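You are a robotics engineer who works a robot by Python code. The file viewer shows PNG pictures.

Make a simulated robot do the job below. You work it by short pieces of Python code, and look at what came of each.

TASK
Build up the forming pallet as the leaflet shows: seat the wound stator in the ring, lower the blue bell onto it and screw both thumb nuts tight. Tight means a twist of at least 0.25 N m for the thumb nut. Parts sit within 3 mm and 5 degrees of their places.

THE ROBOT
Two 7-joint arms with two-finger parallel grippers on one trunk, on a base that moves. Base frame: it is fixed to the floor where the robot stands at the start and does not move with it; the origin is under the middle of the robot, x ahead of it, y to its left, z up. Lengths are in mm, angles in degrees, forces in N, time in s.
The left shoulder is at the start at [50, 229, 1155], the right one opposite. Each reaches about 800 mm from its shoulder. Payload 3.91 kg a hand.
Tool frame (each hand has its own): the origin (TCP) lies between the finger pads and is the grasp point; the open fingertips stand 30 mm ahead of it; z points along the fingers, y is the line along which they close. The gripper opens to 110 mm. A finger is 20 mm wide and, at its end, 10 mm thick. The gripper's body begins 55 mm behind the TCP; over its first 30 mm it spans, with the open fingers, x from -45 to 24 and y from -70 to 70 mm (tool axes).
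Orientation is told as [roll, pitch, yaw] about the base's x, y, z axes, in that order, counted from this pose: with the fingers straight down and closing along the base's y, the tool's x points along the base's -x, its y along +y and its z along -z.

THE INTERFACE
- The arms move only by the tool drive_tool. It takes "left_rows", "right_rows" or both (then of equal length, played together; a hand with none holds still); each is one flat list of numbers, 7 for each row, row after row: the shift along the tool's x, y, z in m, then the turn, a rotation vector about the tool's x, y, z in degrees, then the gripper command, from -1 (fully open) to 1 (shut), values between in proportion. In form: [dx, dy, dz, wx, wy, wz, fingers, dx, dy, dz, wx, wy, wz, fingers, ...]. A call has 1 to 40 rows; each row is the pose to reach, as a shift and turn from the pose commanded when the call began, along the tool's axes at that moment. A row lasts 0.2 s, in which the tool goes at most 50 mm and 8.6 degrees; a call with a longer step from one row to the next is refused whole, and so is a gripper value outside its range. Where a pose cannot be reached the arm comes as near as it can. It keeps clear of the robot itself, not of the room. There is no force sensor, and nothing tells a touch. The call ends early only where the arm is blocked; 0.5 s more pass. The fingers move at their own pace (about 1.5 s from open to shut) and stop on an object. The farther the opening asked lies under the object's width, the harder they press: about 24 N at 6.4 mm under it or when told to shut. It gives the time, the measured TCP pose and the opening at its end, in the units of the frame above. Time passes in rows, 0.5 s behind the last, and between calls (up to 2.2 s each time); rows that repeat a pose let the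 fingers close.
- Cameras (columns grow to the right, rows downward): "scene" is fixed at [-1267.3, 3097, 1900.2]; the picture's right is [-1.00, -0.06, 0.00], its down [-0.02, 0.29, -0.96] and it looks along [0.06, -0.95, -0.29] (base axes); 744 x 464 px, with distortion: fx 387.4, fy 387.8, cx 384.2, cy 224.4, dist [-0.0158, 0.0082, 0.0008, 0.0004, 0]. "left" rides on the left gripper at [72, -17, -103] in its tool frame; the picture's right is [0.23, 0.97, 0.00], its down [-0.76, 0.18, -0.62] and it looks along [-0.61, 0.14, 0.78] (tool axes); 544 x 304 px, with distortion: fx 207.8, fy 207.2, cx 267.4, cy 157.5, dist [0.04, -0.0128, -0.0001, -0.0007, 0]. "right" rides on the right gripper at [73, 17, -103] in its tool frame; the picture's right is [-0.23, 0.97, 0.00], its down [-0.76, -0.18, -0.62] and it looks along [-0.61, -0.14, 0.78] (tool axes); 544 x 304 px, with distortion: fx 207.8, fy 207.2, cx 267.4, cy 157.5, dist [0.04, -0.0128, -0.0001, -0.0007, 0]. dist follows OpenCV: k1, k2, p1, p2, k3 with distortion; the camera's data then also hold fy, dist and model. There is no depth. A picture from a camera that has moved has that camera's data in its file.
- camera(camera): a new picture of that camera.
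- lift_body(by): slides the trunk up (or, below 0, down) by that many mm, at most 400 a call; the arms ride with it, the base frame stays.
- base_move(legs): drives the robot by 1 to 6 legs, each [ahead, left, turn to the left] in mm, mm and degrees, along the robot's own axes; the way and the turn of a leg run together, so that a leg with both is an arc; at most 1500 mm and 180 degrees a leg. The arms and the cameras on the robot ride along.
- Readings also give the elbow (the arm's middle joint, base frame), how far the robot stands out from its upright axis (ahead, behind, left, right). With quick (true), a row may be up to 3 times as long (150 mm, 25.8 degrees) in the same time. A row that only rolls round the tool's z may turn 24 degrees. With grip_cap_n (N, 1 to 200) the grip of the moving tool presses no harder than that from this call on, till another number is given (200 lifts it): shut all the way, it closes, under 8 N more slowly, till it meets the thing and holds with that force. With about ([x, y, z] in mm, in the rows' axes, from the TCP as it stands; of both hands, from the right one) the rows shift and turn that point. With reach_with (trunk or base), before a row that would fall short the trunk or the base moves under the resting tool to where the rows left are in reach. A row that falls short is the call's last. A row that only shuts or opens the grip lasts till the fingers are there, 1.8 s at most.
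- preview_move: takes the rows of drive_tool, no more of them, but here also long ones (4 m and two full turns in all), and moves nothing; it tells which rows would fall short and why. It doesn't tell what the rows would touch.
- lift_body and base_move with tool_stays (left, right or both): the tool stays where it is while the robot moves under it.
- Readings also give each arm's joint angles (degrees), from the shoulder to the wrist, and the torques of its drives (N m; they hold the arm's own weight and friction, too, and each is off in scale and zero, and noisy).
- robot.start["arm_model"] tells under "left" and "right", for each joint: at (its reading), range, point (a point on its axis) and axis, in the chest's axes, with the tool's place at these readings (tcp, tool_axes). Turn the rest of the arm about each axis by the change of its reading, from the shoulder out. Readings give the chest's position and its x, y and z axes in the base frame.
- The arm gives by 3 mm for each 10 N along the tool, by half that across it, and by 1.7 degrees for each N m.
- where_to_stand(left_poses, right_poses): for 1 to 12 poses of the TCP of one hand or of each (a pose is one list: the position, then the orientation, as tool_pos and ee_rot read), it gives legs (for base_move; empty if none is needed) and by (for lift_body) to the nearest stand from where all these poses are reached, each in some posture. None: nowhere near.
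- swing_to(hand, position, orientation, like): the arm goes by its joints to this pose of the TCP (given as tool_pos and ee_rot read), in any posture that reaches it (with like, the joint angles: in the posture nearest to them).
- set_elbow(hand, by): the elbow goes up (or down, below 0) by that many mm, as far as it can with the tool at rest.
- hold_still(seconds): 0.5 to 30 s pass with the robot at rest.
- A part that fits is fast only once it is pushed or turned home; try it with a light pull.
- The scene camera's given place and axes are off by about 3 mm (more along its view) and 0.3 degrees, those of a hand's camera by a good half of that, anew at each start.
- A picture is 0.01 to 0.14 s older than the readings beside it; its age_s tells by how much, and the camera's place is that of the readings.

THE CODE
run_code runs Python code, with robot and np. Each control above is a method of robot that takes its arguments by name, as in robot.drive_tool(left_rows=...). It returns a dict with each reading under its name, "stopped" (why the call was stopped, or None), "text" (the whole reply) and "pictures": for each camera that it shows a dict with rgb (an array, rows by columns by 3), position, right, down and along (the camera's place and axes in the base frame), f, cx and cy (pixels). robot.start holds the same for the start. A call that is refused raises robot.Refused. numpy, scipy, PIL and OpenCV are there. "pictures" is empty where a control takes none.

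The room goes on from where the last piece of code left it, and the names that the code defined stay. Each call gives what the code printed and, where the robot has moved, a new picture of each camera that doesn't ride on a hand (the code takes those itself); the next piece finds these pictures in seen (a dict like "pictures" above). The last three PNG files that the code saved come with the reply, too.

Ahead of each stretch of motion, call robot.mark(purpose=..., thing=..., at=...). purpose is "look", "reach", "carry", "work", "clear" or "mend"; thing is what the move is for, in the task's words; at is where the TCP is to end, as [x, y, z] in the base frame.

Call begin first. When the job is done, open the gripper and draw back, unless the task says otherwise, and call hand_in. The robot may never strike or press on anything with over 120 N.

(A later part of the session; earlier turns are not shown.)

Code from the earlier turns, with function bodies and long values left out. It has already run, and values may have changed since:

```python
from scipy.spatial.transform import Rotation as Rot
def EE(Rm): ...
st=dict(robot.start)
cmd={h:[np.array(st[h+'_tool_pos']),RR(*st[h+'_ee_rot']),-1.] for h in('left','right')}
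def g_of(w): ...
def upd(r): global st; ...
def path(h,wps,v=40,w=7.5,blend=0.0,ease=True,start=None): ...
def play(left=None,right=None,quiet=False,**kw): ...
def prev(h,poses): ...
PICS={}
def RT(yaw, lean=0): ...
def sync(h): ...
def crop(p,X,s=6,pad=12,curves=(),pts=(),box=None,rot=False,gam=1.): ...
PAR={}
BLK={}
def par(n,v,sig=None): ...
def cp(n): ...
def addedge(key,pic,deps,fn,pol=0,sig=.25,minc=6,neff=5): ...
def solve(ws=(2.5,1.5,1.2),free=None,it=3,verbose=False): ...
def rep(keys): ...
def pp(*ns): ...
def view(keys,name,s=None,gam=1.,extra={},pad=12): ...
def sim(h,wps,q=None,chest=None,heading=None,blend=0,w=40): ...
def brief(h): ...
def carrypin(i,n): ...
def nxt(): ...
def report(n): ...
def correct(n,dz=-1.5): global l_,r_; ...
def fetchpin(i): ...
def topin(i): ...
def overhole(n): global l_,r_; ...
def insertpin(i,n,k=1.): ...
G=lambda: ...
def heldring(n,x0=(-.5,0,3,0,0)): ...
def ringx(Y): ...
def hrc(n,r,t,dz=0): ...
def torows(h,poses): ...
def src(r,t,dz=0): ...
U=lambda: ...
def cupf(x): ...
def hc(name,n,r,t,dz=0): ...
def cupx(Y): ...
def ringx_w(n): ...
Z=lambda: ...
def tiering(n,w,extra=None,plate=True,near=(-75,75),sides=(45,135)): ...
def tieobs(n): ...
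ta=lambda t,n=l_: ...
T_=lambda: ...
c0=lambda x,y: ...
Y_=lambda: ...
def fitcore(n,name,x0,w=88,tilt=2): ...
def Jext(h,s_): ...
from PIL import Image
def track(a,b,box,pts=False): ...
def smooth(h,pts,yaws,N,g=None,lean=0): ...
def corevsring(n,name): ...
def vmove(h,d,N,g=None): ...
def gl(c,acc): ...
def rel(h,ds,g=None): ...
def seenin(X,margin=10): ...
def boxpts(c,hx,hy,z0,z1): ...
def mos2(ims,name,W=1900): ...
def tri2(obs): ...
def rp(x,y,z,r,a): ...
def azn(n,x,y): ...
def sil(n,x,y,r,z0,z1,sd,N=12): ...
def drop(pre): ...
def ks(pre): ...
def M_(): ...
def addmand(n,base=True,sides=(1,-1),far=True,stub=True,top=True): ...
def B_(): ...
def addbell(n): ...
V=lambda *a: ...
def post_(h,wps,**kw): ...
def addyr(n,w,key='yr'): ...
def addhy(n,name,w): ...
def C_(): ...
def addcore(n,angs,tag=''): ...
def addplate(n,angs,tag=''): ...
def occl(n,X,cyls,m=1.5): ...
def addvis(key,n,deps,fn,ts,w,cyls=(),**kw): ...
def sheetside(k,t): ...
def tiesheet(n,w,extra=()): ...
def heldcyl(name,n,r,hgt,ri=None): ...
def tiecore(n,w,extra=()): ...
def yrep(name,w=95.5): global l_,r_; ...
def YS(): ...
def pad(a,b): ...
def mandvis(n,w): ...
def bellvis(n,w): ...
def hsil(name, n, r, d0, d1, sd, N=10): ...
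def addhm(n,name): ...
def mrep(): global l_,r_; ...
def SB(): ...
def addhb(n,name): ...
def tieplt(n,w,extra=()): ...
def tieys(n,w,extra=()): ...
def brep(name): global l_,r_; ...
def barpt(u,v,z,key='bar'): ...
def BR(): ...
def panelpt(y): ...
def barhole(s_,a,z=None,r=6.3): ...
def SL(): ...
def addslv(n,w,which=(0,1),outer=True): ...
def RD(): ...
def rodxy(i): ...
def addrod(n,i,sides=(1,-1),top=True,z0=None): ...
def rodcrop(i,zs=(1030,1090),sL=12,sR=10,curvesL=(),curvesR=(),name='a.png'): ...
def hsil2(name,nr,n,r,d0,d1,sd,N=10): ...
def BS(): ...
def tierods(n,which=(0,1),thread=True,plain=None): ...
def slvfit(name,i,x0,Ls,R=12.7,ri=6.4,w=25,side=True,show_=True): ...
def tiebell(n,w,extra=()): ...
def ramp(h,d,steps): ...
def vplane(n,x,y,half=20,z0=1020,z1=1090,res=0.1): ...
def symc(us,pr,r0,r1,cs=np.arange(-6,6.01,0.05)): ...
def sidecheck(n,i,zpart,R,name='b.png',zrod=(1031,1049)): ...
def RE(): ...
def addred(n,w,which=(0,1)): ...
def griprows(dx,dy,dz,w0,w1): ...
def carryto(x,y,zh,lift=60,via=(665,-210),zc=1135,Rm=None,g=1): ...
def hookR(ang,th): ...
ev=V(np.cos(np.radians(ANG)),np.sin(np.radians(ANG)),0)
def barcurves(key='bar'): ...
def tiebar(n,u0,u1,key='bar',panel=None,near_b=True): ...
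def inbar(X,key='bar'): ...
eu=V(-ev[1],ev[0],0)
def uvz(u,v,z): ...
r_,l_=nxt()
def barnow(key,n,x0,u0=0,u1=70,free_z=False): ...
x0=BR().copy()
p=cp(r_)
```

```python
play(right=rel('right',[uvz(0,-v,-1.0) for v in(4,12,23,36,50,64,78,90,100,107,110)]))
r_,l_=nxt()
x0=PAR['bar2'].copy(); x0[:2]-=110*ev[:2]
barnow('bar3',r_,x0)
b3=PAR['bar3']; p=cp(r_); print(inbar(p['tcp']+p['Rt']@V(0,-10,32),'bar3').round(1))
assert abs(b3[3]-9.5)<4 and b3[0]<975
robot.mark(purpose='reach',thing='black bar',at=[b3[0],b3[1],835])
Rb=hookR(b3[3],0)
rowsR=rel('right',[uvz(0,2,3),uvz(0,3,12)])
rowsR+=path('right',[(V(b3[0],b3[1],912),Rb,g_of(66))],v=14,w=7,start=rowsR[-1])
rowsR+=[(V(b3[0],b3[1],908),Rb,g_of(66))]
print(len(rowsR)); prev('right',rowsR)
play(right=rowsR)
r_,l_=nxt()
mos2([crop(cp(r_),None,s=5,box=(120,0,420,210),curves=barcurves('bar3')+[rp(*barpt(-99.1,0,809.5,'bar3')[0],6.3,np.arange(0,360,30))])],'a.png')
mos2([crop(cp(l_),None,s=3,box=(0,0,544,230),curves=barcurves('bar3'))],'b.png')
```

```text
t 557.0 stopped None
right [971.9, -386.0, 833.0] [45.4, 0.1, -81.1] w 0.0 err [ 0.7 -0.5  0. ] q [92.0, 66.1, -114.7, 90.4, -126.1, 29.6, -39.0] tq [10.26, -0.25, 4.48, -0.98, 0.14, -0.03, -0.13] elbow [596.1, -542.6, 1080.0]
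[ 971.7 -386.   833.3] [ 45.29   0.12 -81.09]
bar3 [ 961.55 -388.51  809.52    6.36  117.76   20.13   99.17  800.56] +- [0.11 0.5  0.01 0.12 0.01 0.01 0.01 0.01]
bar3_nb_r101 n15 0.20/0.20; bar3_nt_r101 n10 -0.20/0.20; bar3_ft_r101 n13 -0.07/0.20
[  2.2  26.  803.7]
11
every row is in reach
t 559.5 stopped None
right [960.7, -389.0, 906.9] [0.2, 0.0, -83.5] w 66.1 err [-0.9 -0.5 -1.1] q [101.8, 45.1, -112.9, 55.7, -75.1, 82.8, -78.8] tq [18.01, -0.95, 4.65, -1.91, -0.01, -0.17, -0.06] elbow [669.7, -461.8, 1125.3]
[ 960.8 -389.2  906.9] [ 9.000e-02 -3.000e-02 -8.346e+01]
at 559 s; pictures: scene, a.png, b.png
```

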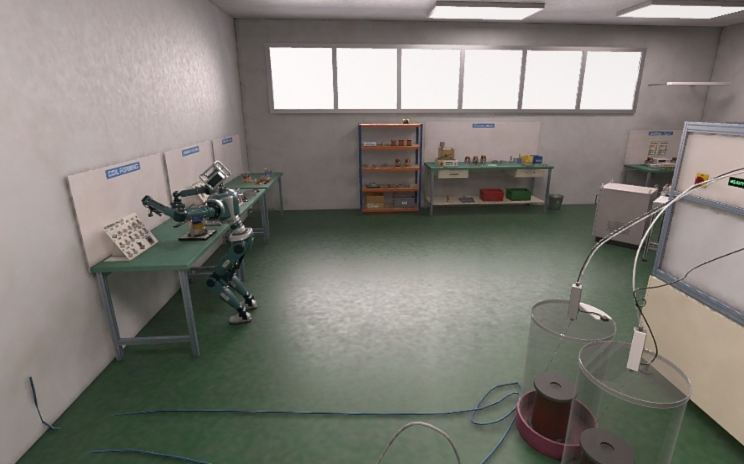

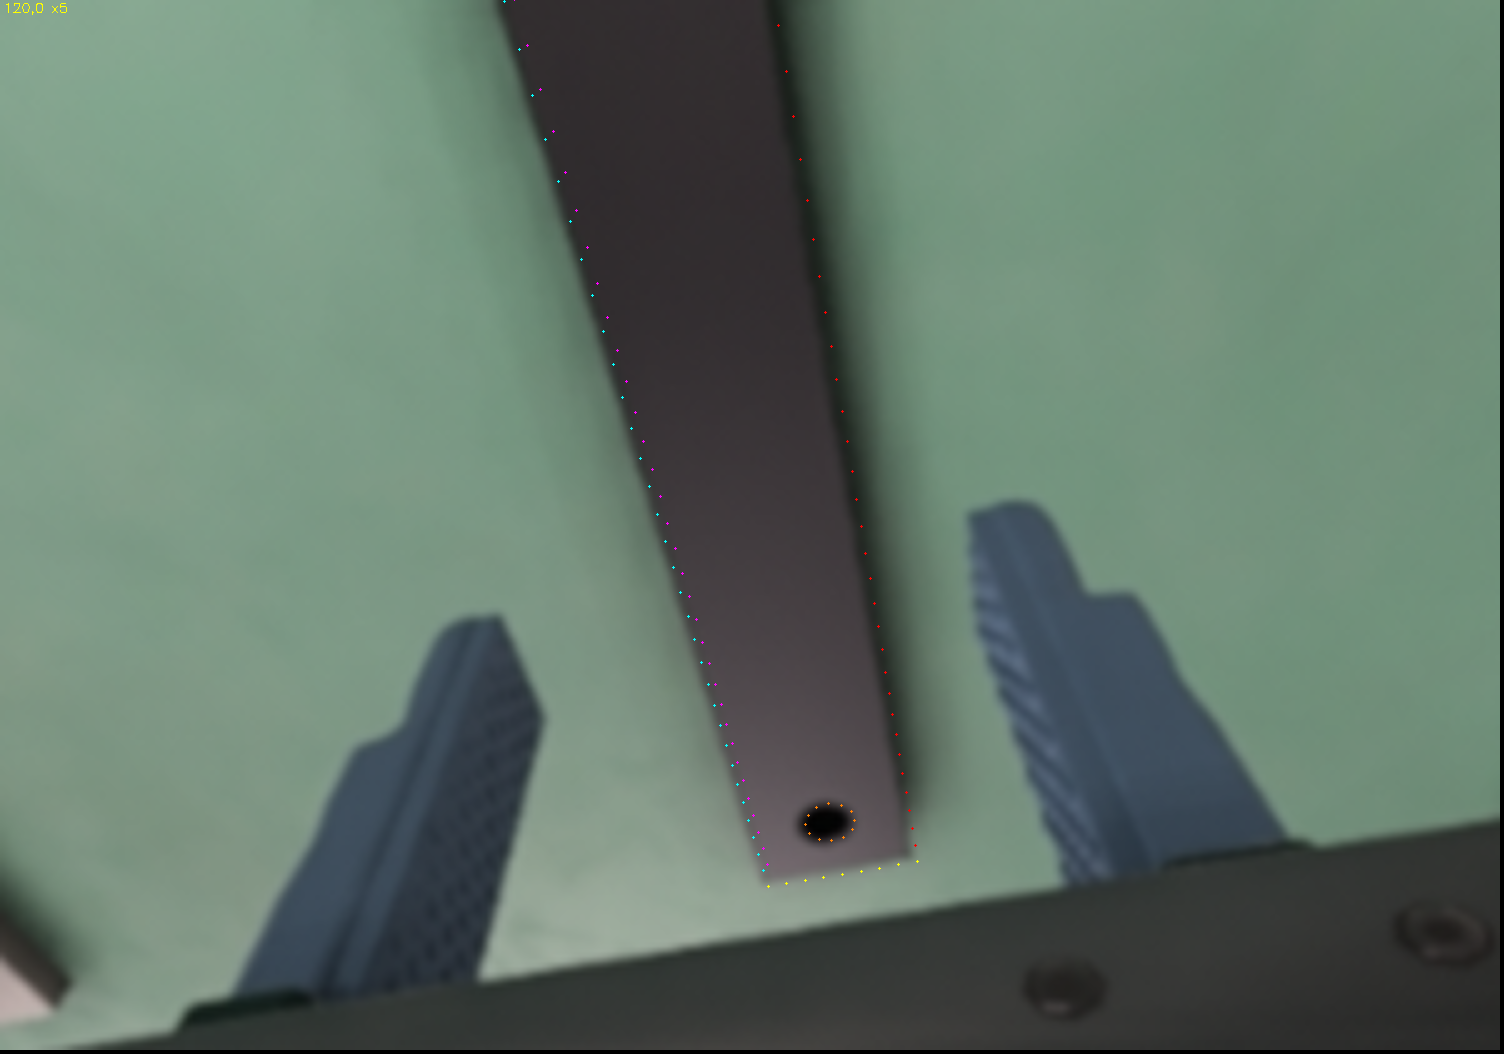

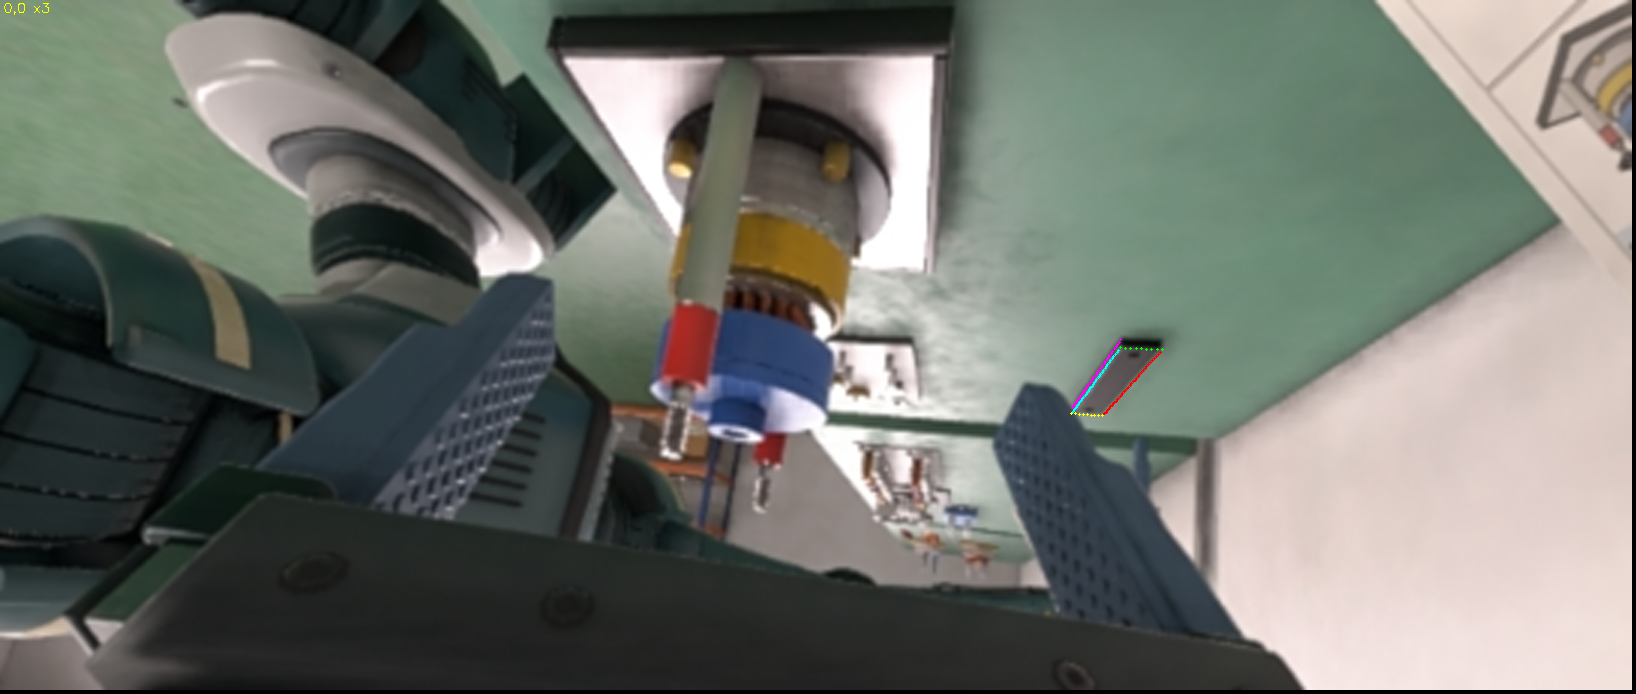

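```python
par('bar4',PAR['bar3'].copy(),[4,4,1.0,3,1,0.3,0.01,0.01]); par('barh',[7.0],[0.6]); n=r_; B4=lambda:PAR['bar4']
tiebar(n,-110,60,'bar4',near_b=False)
addedge(f'bar4_e_{n}',n,['bar4'],lambda:barpt(-B4()[4],np.linspace(-16,16,8),B4()[2],'bar4'),neff=3)
addedge(f'bar4_h_{n}',n,['bar4','barh'],lambda:rp(*barpt(-B4()[6],0,B4()[2],'bar4')[0],PAR['barh'][0],np.arange(0,360,20)))
solve(ws=(4,2,1.2),free=['bar4','barh']); pp('bar4','barh'); rep(ks('bar4_'))
p=cp(n); print(inbar(p['tcp'],'bar4').round(1),EE(p['Rt']).round(2),cmd['right'][0].round(1))
view(ks('bar4_'),'a.png',s=5)
```

```text
bar4 [ 959.94 -388.72  809.34    6.36  116.58   20.11   99.17  800.56] +- [0.09 0.84 0.93 0.09 0.36 0.12 0.01 0.01]
barh [6.3] +- [0.17]
bar4_nt_r102 n18 -0.03/0.07; bar4_ft_r102 n16 -0.05/0.08; bar4_e_r102 n8 -0.06/0.07; bar4_h_r102 n18 -0.08/0.19
[-6.000e-01  8.000e-01  9.069e+02] [ 9.000e-02 -3.000e-02 -8.346e+01] [ 961.6 -388.5  908. ]
at 559 s; pictures: a.png
```

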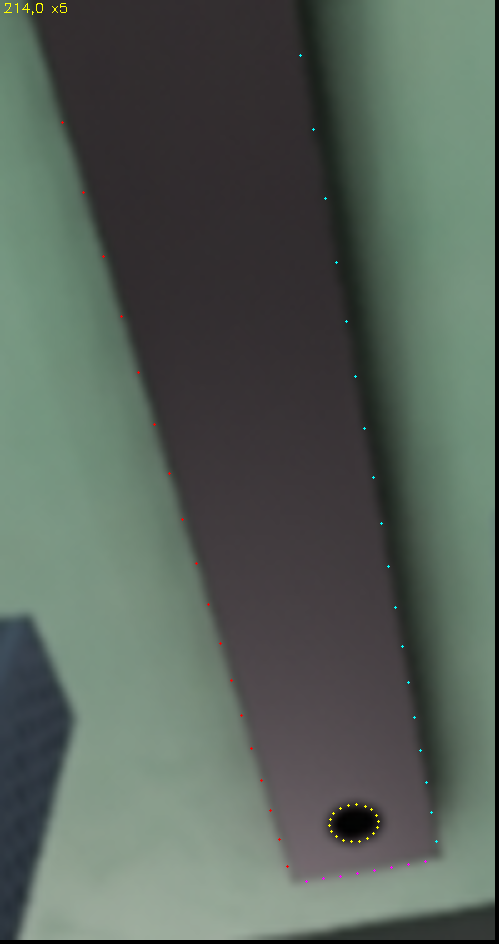

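```python
d0=uvz(0.5,-0.5,0)
play(right=rel('right',[(d0[0]*a,d0[1]*a,z,g_of(w)) for a,z,w in[(0.3,-8,64),(0.8,-25,60),(1,-44,56),(1,-59,54),(1,-68,52),(1,-72,50),(1,-73,47)]]+[(d0[0],d0[1],-73,1)]*4))
r_,l_=nxt()
p=cp(r_); print(inbar(p['tcp'],'bar4').round(1),inbar(V(*st['right_tool_pos']),'bar4').round(1),EE(p['Rt']).round(2))
mos2([crop(p,None,s=3,box=(60,0,480,230),curves=barcurves('bar4'))],'a.png')
for dz in(0,70):
    ch=V(*st['chest position'])+[0,0,dz]; print('trunk',ch[2])
    q_=sim('right',[(V(900,-330,1000),Rb,None),(V(590,-25,1100),hookR(4.7,0),None),(V(590,-25,1047),hookR(4.7,0),None)],chest=ch,heading=9.6)
    sim('right',[(V(582,74,1110),RT(-90,0),None),(V(582,74,1060),RT(-90,0),None)],q=q_,chest=ch,heading=9.6)
    q_=sim('right',[(V(598,-124,1110),RT(-90,0),None),(V(598,-124,1060),RT(-90,0),None)],q=q_,chest=ch,heading=9.6)
    sim('right',[(V(598,-124,1110),RT(-90,0),None),(V(680,-300,1050),RT(-90,0),None),(V(613,-461,900),RT(-90,0),None),(V(613,-461,846),RT(-90,0),None)],q=q_,chest=ch,heading=9.6)
```

```text
t 562.1 stopped None
right [962.5, -389.0, 833.8] [0.0, -0.1, -83.7] w 39.8 err [ 1.5 -0.9 -1.2] q [94.7, 43.4, -115.4, 53.2, -73.6, 74.7, -79.8] tq [18.89, -1.05, 4.72, -3.27, 0.0, -0.32, -0.09] elbow [676.4, -448.9, 1098.1]
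[ 962.9 -388.8  834. ] [ -0.09  -0.09 -83.7 ]
[-4.00e-01  3.00e+00  8.34e+02] [-6.000e-01  2.500e+00  8.338e+02] [ -0.09  -0.09 -83.7 ]
trunk 1088.3
[ 590.  -25. 1047.] [  0.   0. -85.] q [133.  14. -98. 116. -50.  76.   8.] err 0 elbow [ 641. -316. 1295.] hand {'rodR': 26} arm {}
[ 582.   74. 1060.] [  0.   0. -90.] q [133.  -4. -97.  96. -47.  78.  11.] err 0 elbow [ 626. -220. 1298.] hand {'rodL': 14} arm {}
[ 598. -124. 1060.] [  0.   0. -90.] q [136.  34. -99. 128. -49.  82.   7.] err 0 elbow [ 621. -422. 1279.] hand {'rodR': 14} arm {}
[ 613. -461.  846.] [  0.   0. -90.] q [ 120.  120. -123.  136. -105.   96.  -61.] err 0 elbow [ 342. -589. 1008.] hand {'rodR': 14} arm {}
trunk 1158.3
[ 590.  -25. 1047.] [  0.   0. -85.] q [ 124.   12. -102.  121.  -62.   71.   15.] err 0 elbow [ 670. -300. 1328.] hand {'rodR': 26} arm {}
[ 582.   74. 1060.] [  0.   0. -90.] q [ 124.   -5. -100.  101.  -58.   73.   18.] err 0 elbow [ 654. -207. 1328.] hand {'rodL': 14} arm {}
[ 598. -124. 1060.] [  0.   0. -90.] q [ 128.   33. -104.  135.  -62.   75.   14.] err 0 elbow [ 649. -412. 1319.] hand {'rodR': 14} arm {}
[ 613. -461.  846.] [  0.   0. -90.] q [ 112.  116. -134.  131. -113.   79.  -59.] err 0 elbow [ 352. -596. 1100.] hand {'rodR': 14} arm {}
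at 562 s; pictures: scene, a.png
```

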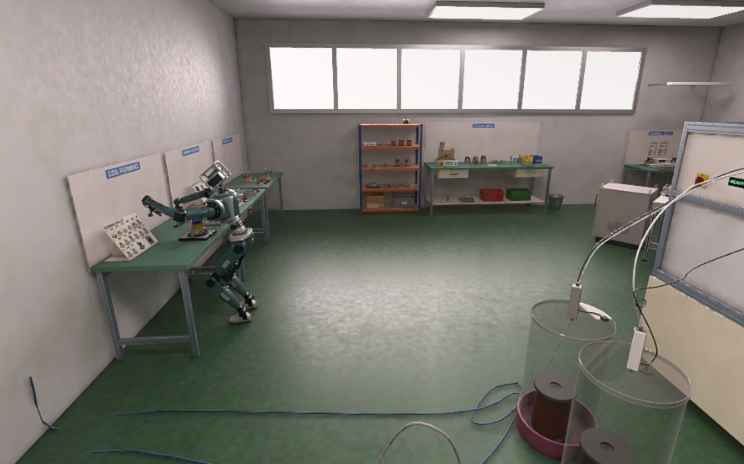

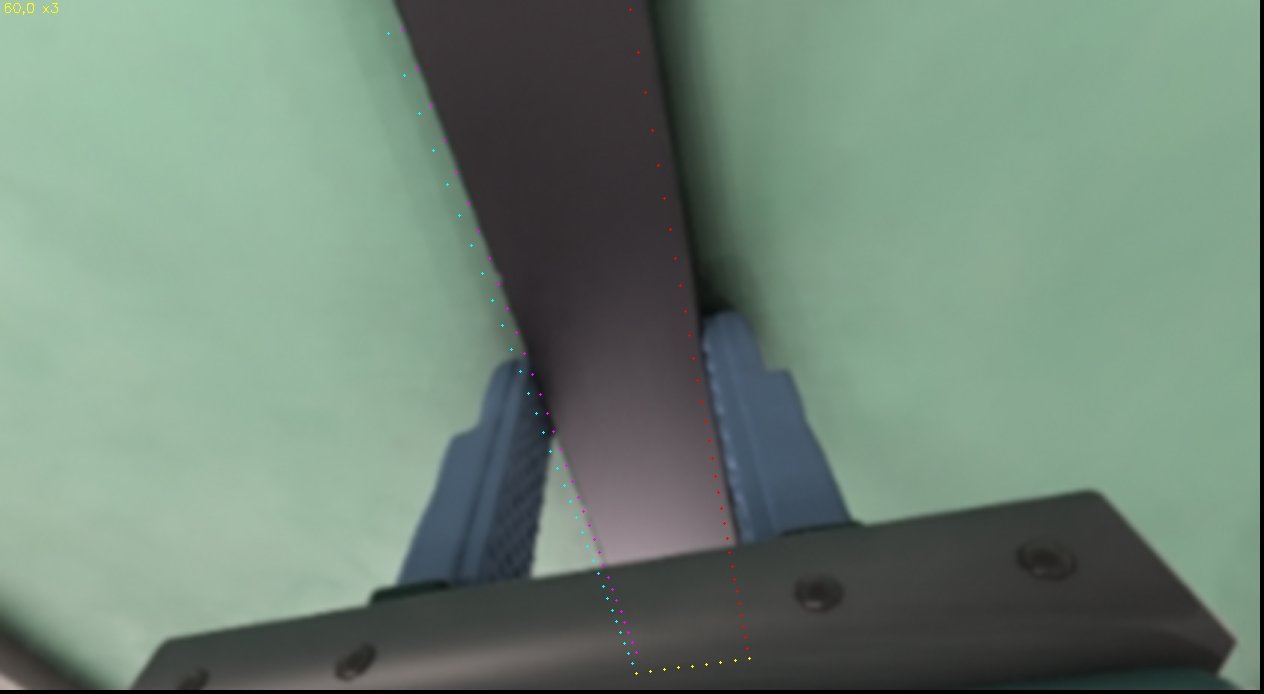

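```python
robot.mark(purpose='carry',thing='black bar',at=[590,-25,1048])
r=robot.lift_body(by=70,tool_stays='left'); upd(r); print(r['stopped'],st['chest position'],st['left_tool_pos'],st['right_tool_pos'],st['right_ee_rot'],st['right_width'])
cmdR_before=[cmd['right'][0].copy(),cmd['right'][1].copy()]
sync('left');sync('right'); print(cmd['right'][2])
prevr=r_
r_,l_=nxt()
# held bar in the tool frame: [u offset(x), y, z of top, yaw, tilt about y, tilt about x]
def hbar(name,n,u,v,dz=0):
    b=PAR[name]; u=np.atleast_1d(u).astype(float);v=np.atleast_1d(v).astype(float);u,v=np.broadcast_arrays(u,v)
    Rl=Rot.from_euler('zyx',b[3:6],degrees=True).as_matrix()
    X=np.c_[u,v,np.full(u.shape,float(dz))]@Rl.T+b[:3]
    p=cp(n); return p['tcp']+X@p['Rt'].T
def fitbar(name,n,x0):
    par(name,x0,[0.01,1,1.5,1,1.5,0.5]); drop(name+'_')
    addedge(f'{name}_a_{n}',n,[name],lambda:hbar(name,n,np.linspace(14,66,14),-19.8))
    addedge(f'{name}_b_{n}',n,[name],lambda:hbar(name,n,np.linspace(14,66,14),19.8))
    addedge(f'{name}_c_{n}',n,[name],lambda:hbar(name,n,np.linspace(-48,-18,8),-19.8),neff=3)
    solve(ws=(3,1.5,1.2),free=[name]); pp(name); rep(ks(name+'_'))
fitbar('hq0',prevr,[0.5,0,24.7,0,0,0]); fitbar('hq1',r_,[0.5,0,24.7,0,0,0])
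view(ks('hq0_')+ks('hq1_'),'a.png',s=4)
```

```text
None [324.3, -78.1, 1158.4] [672.4, 268.2, 1082.7] [962.4, -389.5, 902.6] [-0.1, -0.1, -83.8] 39.8
1
[ 962.9 -389.1  903. ] [ -0.2   -0.09 -83.7 ]
hq0 [ 5.000e-01 -1.000e-02  2.301e+01  9.000e-02 -1.900e-01  6.000e-02] +- [0.01 0.15 0.57 0.19 0.69 0.5 ]
hq0_a_r103 n14 0.08/0.17; hq0_b_r103 n14 0.07/0.19; hq0_c_r103 n8 -0.16/0.16
hq1 [ 5.000e-01 -1.200e-01  2.391e+01 -2.000e-02 -2.500e-01  3.000e-02] +- [0.01 0.14 0.55 0.18 0.67 0.5 ]
hq1_a_r104 n14 0.06/0.07; hq1_b_r104 n14 -0.02/0.09; hq1_c_r104 n8 -0.05/0.06
at 564 s; pictures: scene, a.png
```

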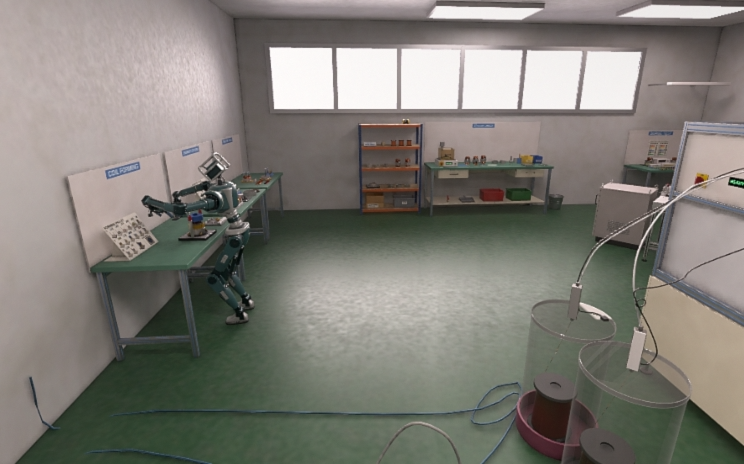

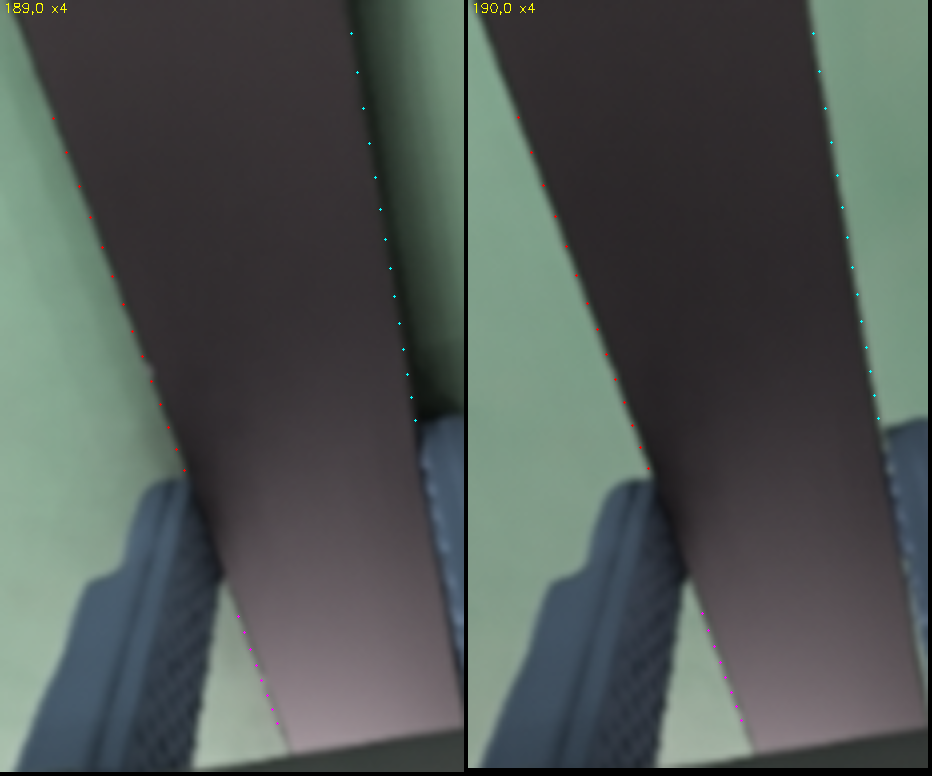

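```python
RL=RT(-123,42); tl=V(780,300,1160)-RL@V(72,-17,-103); print(tl.round())
Rp=hookR(4.72,0)
rowsR=path('right',[(V(930,-350,985),Rp,1),(V(740,-60,1112),Rp,1),(V(589.7,-25.2,1112),Rp,1)],v=26,blend=60)
rowsR+=[(V(589.7,-25.2,z),Rp,1) for z in(1106,1100,1097,1096)]
rowsL=path('left',[(tl,RL,-1)],v=10,w=3)
a_,b_=pad(rowsL,rowsR); print(len(a_))
prev('left',rowsL);prev('right',rowsR);_=sim('right',[(q[0],q[1],None) for q in rowsR])
print([int(np.linalg.norm(q[0]+118*q[1][:,0]-tl)) for q in rowsR])
```

```text
[ 728.  188. 1132.]
29
every row is in reach
every row is in reach
[ 590.  -25. 1096.] [  0.   0. -85.] q [128.  14. -97. 118. -55.  77.  12.] err 0 elbow [ 660. -312. 1345.] hand {} arm {}
[549, 529, 508, 486, 463, 440, 415, 389, 364, 338, 313, 288, 263, 238, 214, 190, 168, 149, 136, 130, 131, 140, 152, 168, 176, 177, 178, 179, 179]
at 564 s; pictures: scene
```

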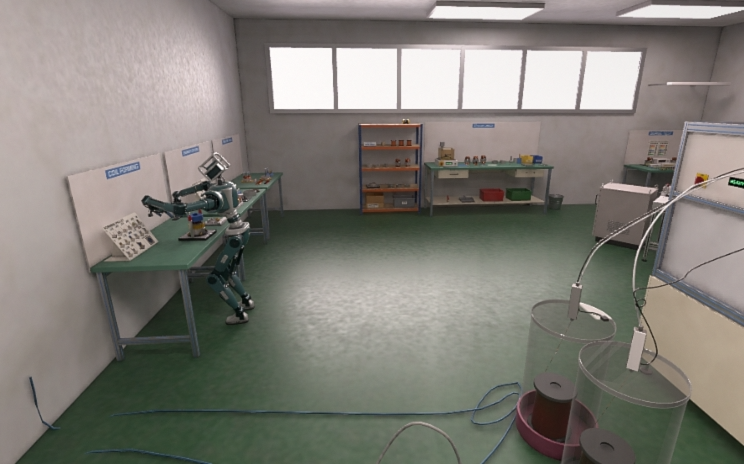

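```python
play(left=a_,right=b_)
r_,l_=nxt()
def barworld(name,n):
    out=[]
    for s_ in(1,-1): out.append(hbar(name,n,s_*99.17,0,9)[0])
    return out
def hbcurves(name,n):
    uu=np.linspace(-117.3,117.3,40);vv=np.linspace(-20,20,9);a=np.radians(np.arange(0,360,30))
    return [hbar(name,n,uu,20),hbar(name,n,uu,-20),hbar(name,n,117.3,vv),hbar(name,n,uu,20,9),hbar(name,n,117.3,vv,9),np.vstack([hbar(name,n,s_*99.17+6.6*np.cos(a),6.6*np.sin(a)) for s_ in(1,-1)])]
fitbar('hq2',r_,PAR['hq1'].copy())
cb=hbar('hq2',r_,np.linspace(-105,105,15),0); HB=[(c[0],c[1],21,c[2]-9,c[2]) for c in cb]
tiesheet(r_,40,HB); tieplt(r_,40,HB); tiebell(r_,40,HB); tiesheet(l_,110,HB); tiebell(l_,110,HB); tieplt(l_,110,HB)
solve(ws=(4,2,1.2),free=['dp_'+r_,'dp_'+l_]); rep([k for k in BLK if k.endswith('_'+r_) or k.endswith('_'+l_)])
print([(b[:2]-rodxy(i)).round(1).tolist()+[round(b[2]-RD()[4],1)] for i,b in enumerate(barworld('hq2',r_))],PAR['dp_'+r_].round(2),PAR['dp_'+l_].round(2))
cv_=hbcurves('hq2',r_)+[rp(*rodxy(i),RD()[4],5.4,np.arange(0,360,30)) for i in(0,1)]
mos2([crop(cp(l_),None,s=10,box=(190,100,350,190),rot=True,curves=cv_)],'a.png')
mos2([crop(cp(r_),None,s=4,box=(100,0,460,200),curves=[sheetside(k,np.linspace(-1,1,30)) for k in range(4)]+[rp(BS()[0],BS()[1],BS()[2],60.9,np.arange(0,360,8))])],'b.png')
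```

```text
t 570.2 stopped None
left [727.2, 187.0, 1133.2] [0.0, -42.1, -122.7] w 107.5 err [-0.4 -1.1  1.6] q [101.1, 45.5, -86.0, 79.2, 138.9, -104.9, -86.7] tq [11.95, -0.97, 6.01, -1.5, 0.65, 0.01, -0.02] elbow [521.6, 400.0, 1205.9]
right [588.7, -24.4, 1096.7] [-0.1, -0.1, -85.1] w 39.8 err [-1.   0.8  0.7] q [128.3, 14.4, -97.3, 118.2, -55.1, 76.4, 11.8] tq [12.96, 2.74, 6.43, -6.11, 0.02, -0.15, -0.1] elbow [655.9, -314.5, 1344.6]
[ 588.7  -25.4 1096.6] [ -0.16   0.   -85.07]
hq2 [ 0.5  -0.06 23.93 -0.19 -0.38  0.03] +- [0.01 0.15 0.56 0.18 0.68 0.5 ]
hq2_a_r105 n14 -0.02/0.08; hq2_b_r105 n14 0.05/0.07; hq2_c_r105 n8 -0.06/0.06
hq2_a_r105 n14 -0.02/0.08; hq2_b_r105 n14 0.05/0.07; hq2_c_r105 n8 -0.06/0.06; sh0r105#0_r105 n33 0.21/0.21; sh2r105#0_r105 n19 0.22/0.22; sh3r105#0_r105 n4 0.23/0.23; ptr105#0_r105 n8 0.20/0.20; bor105#0_r105 n10 -0.13/0.25; bor105#1_r105 n11 -0.31/0.31; sh0l105#0_l105 n26 -0.16/0.16; sh2l105#0_l105 n14 -0.06/0.06; sh3l105#0_l105 n20 -0.07/0.13; bol105#0_l105 n17 -0.04/0.13; bol105#1_l105 n18 -0.06/0.19; ptl105#0_l105 n12 0.19/0.19
[[-1.2, -0.8, np.float64(9.5)], [0.2, -0.7, np.float64(10.7)]] [ 1.31  0.06 -0.04 -0.07  0.   -0.07] [ 1.03  0.04  0.34 -0.1  -0.06  0.08]
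at 570 s; pictures: scene, a.png, b.png
```

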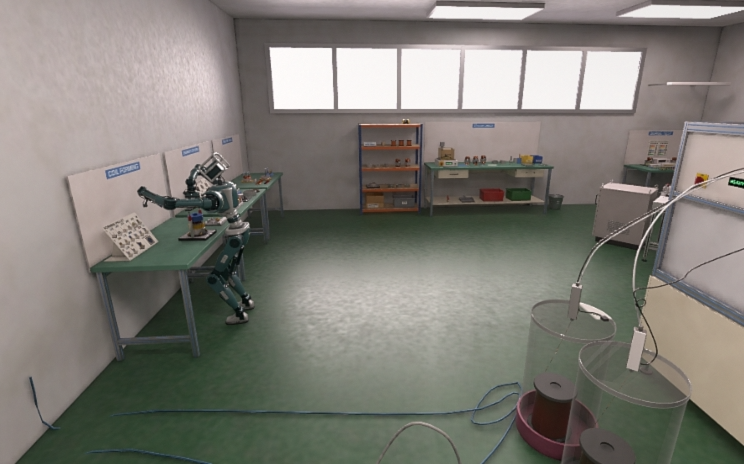

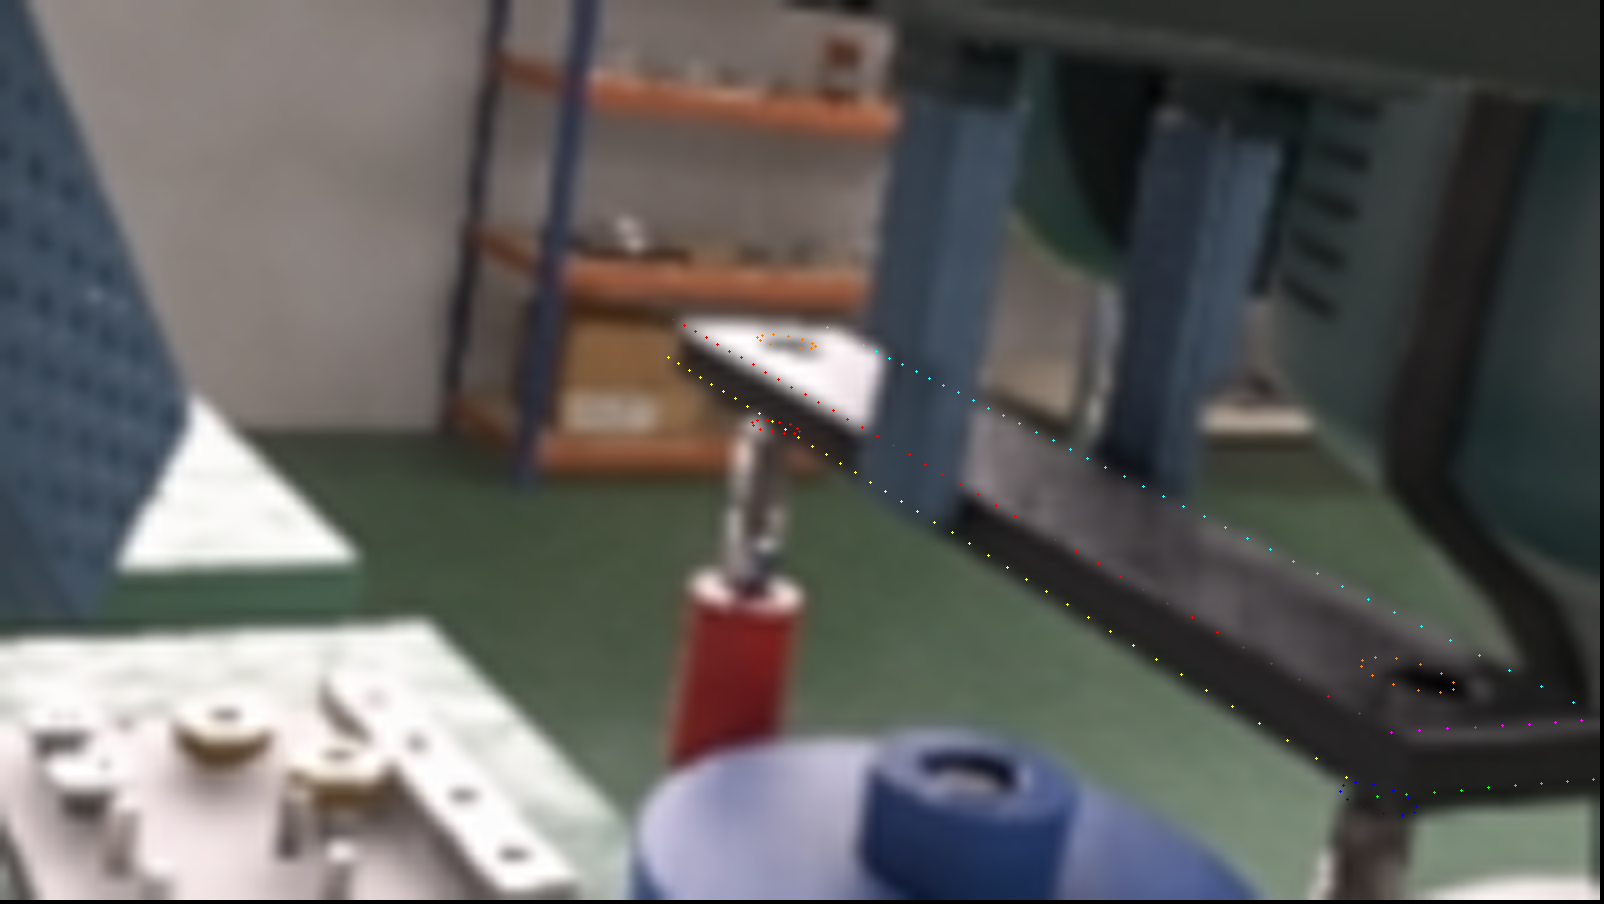

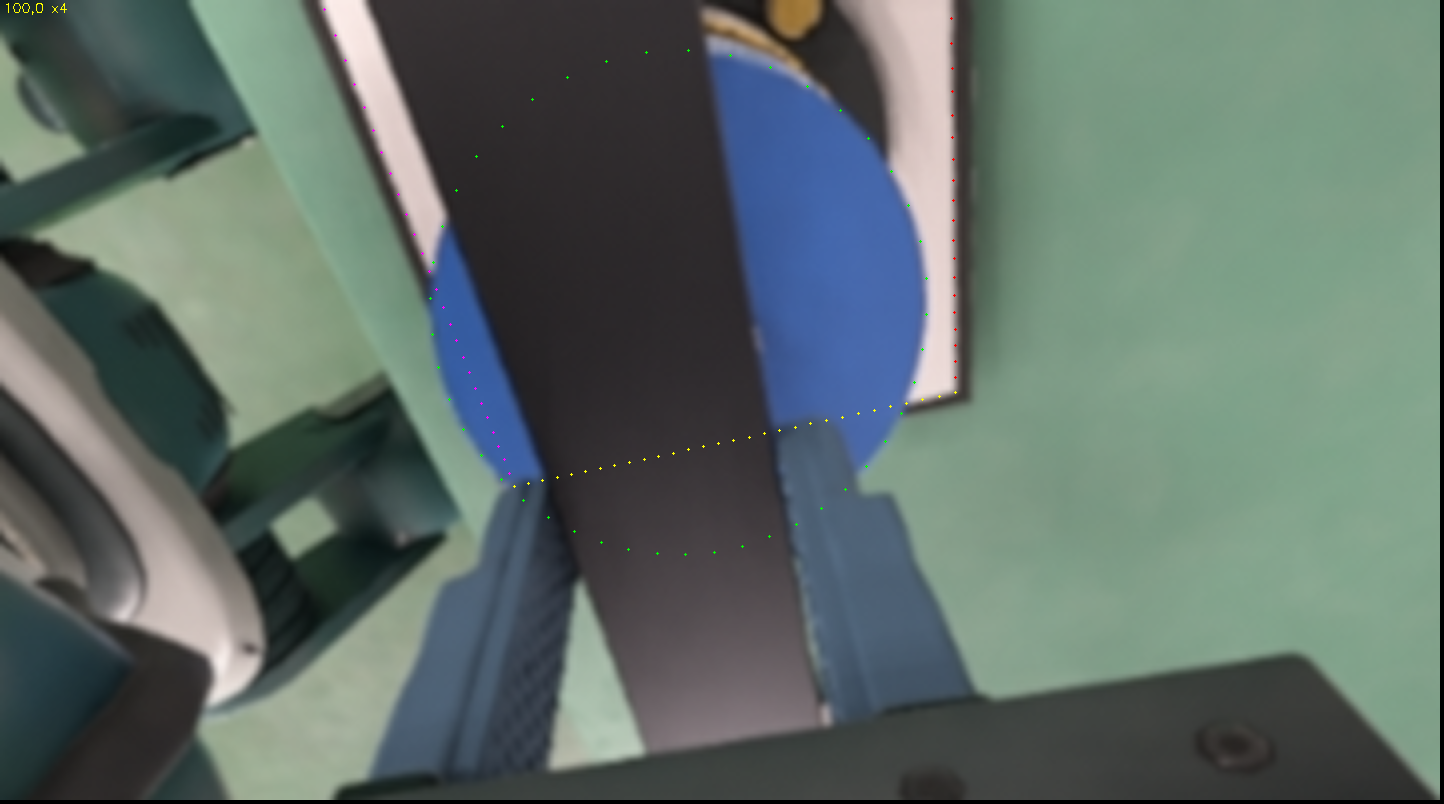

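```python
import inspect
print(RD(), r_, l_)
```

```text
[ 582.15939      73.65478986  598.29628872 -124.06666809 1053.46023231
    5.44154121 1027.00423314] r105 l105
at 570 s; pictures: none, as the robot has not moved
```

```python
Image.fromarray(PICS[l_]['rgb']).resize((1632,912),Image.LANCZOS).save('a.png')
Image.fromarray(PICS[r_]['rgb']).resize((1632,912),Image.LANCZOS).save('b.png')
```

```text
at 570 s; pictures: a.png, b.png
```

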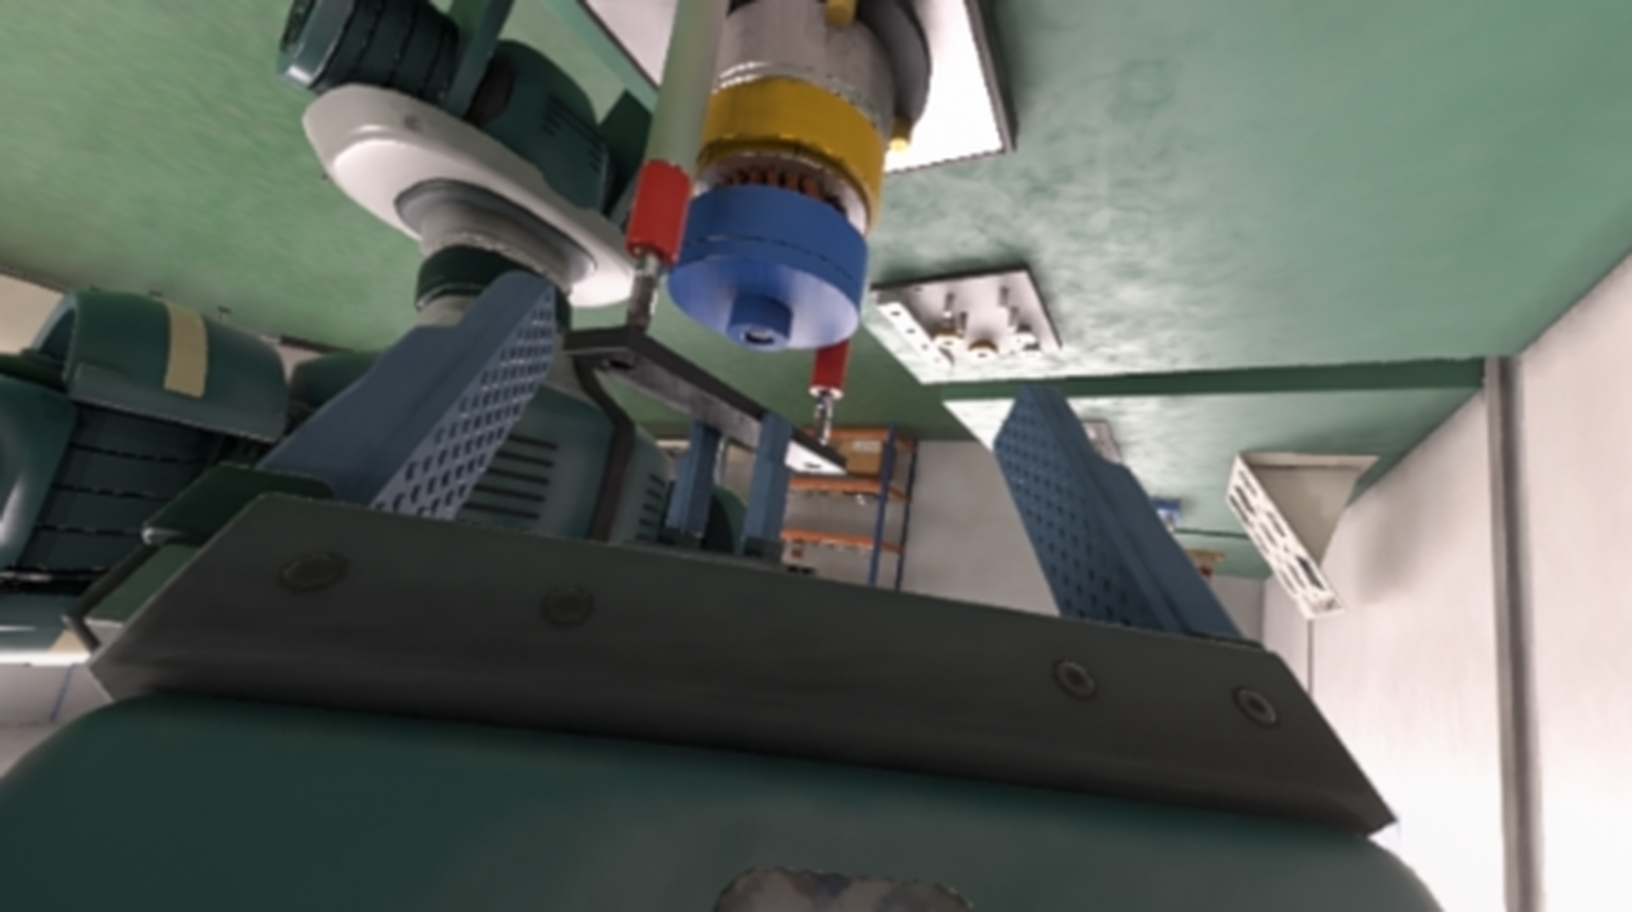

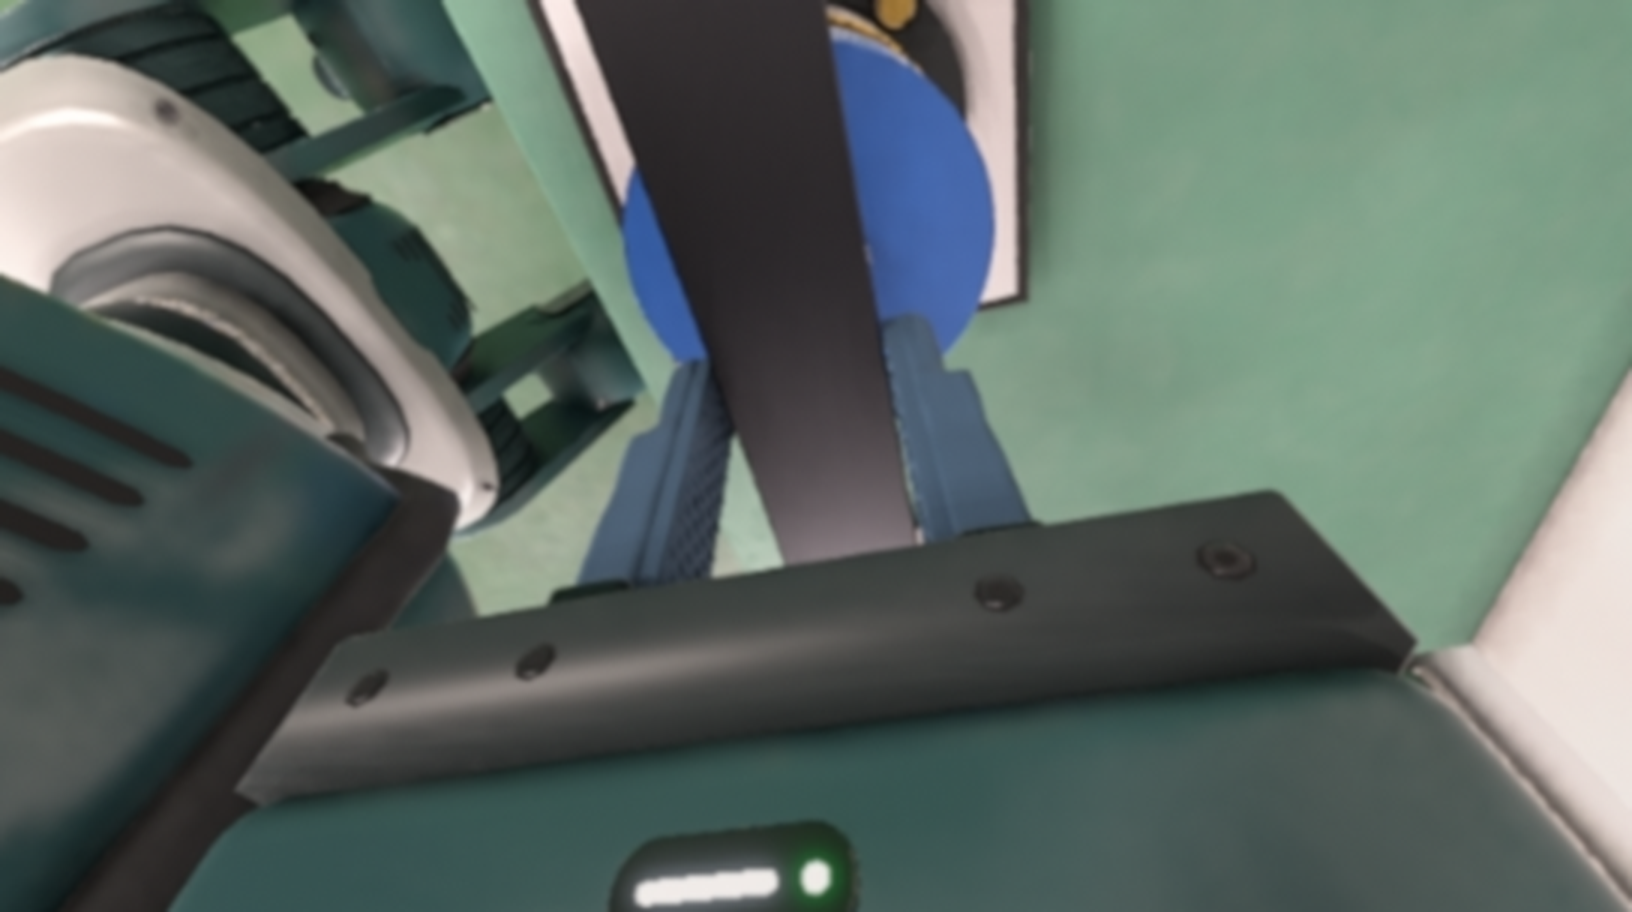

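```python
def barview(name,rn,ln,gam=0.6):
    cv_=hbcurves(name,rn)
    ims=[]
    for i,s_ in((0,14),(1,18)):
        x,y=rodxy(i)
        c=cv_+[np.vstack([rp(x,y,RD()[4],RD()[5],np.arange(0,360,30)),sil(ln,x,y,RD()[5],1020,1053,1),sil(ln,x,y,RD()[5],1020,1053,-1)])]
        B=boxpts((x,y),26,26,1010,1078)
        ims.append(crop(cp(ln),B,s=s_,pad=3,curves=c,rot=True,gam=gam))
        ims.append(crop(cp(ln),B,s=s_,pad=3,rot=True,gam=gam))
    mos2(ims[:2],'a.png'); mos2(ims[2:],'b.png')
barview('hq2',r_,l_)
print(barworld('hq2',r_), rodxy(0),rodxy(1))
pp('dp_l105','dp_r105')
```

```text
[array([ 580.92582739,   72.82900451, 1062.97719985]), array([ 598.52710617, -124.72488574, 1064.16506855])] (np.float64(582.1593900036256), np.float64(73.65478985558077)) (np.float64(598.2962887162347), np.float64(-124.066668092738))
dp_l105 [ 1.03  0.04  0.34 -0.1  -0.06  0.08] +- [0.45 0.46 0.4  0.06 0.06 0.08]
dp_r105 [ 1.31  0.06 -0.04 -0.07  0.   -0.07] +- [0.16 0.35 0.23 0.07 0.05 0.09]
at 570 s; pictures: a.png, b.png
```

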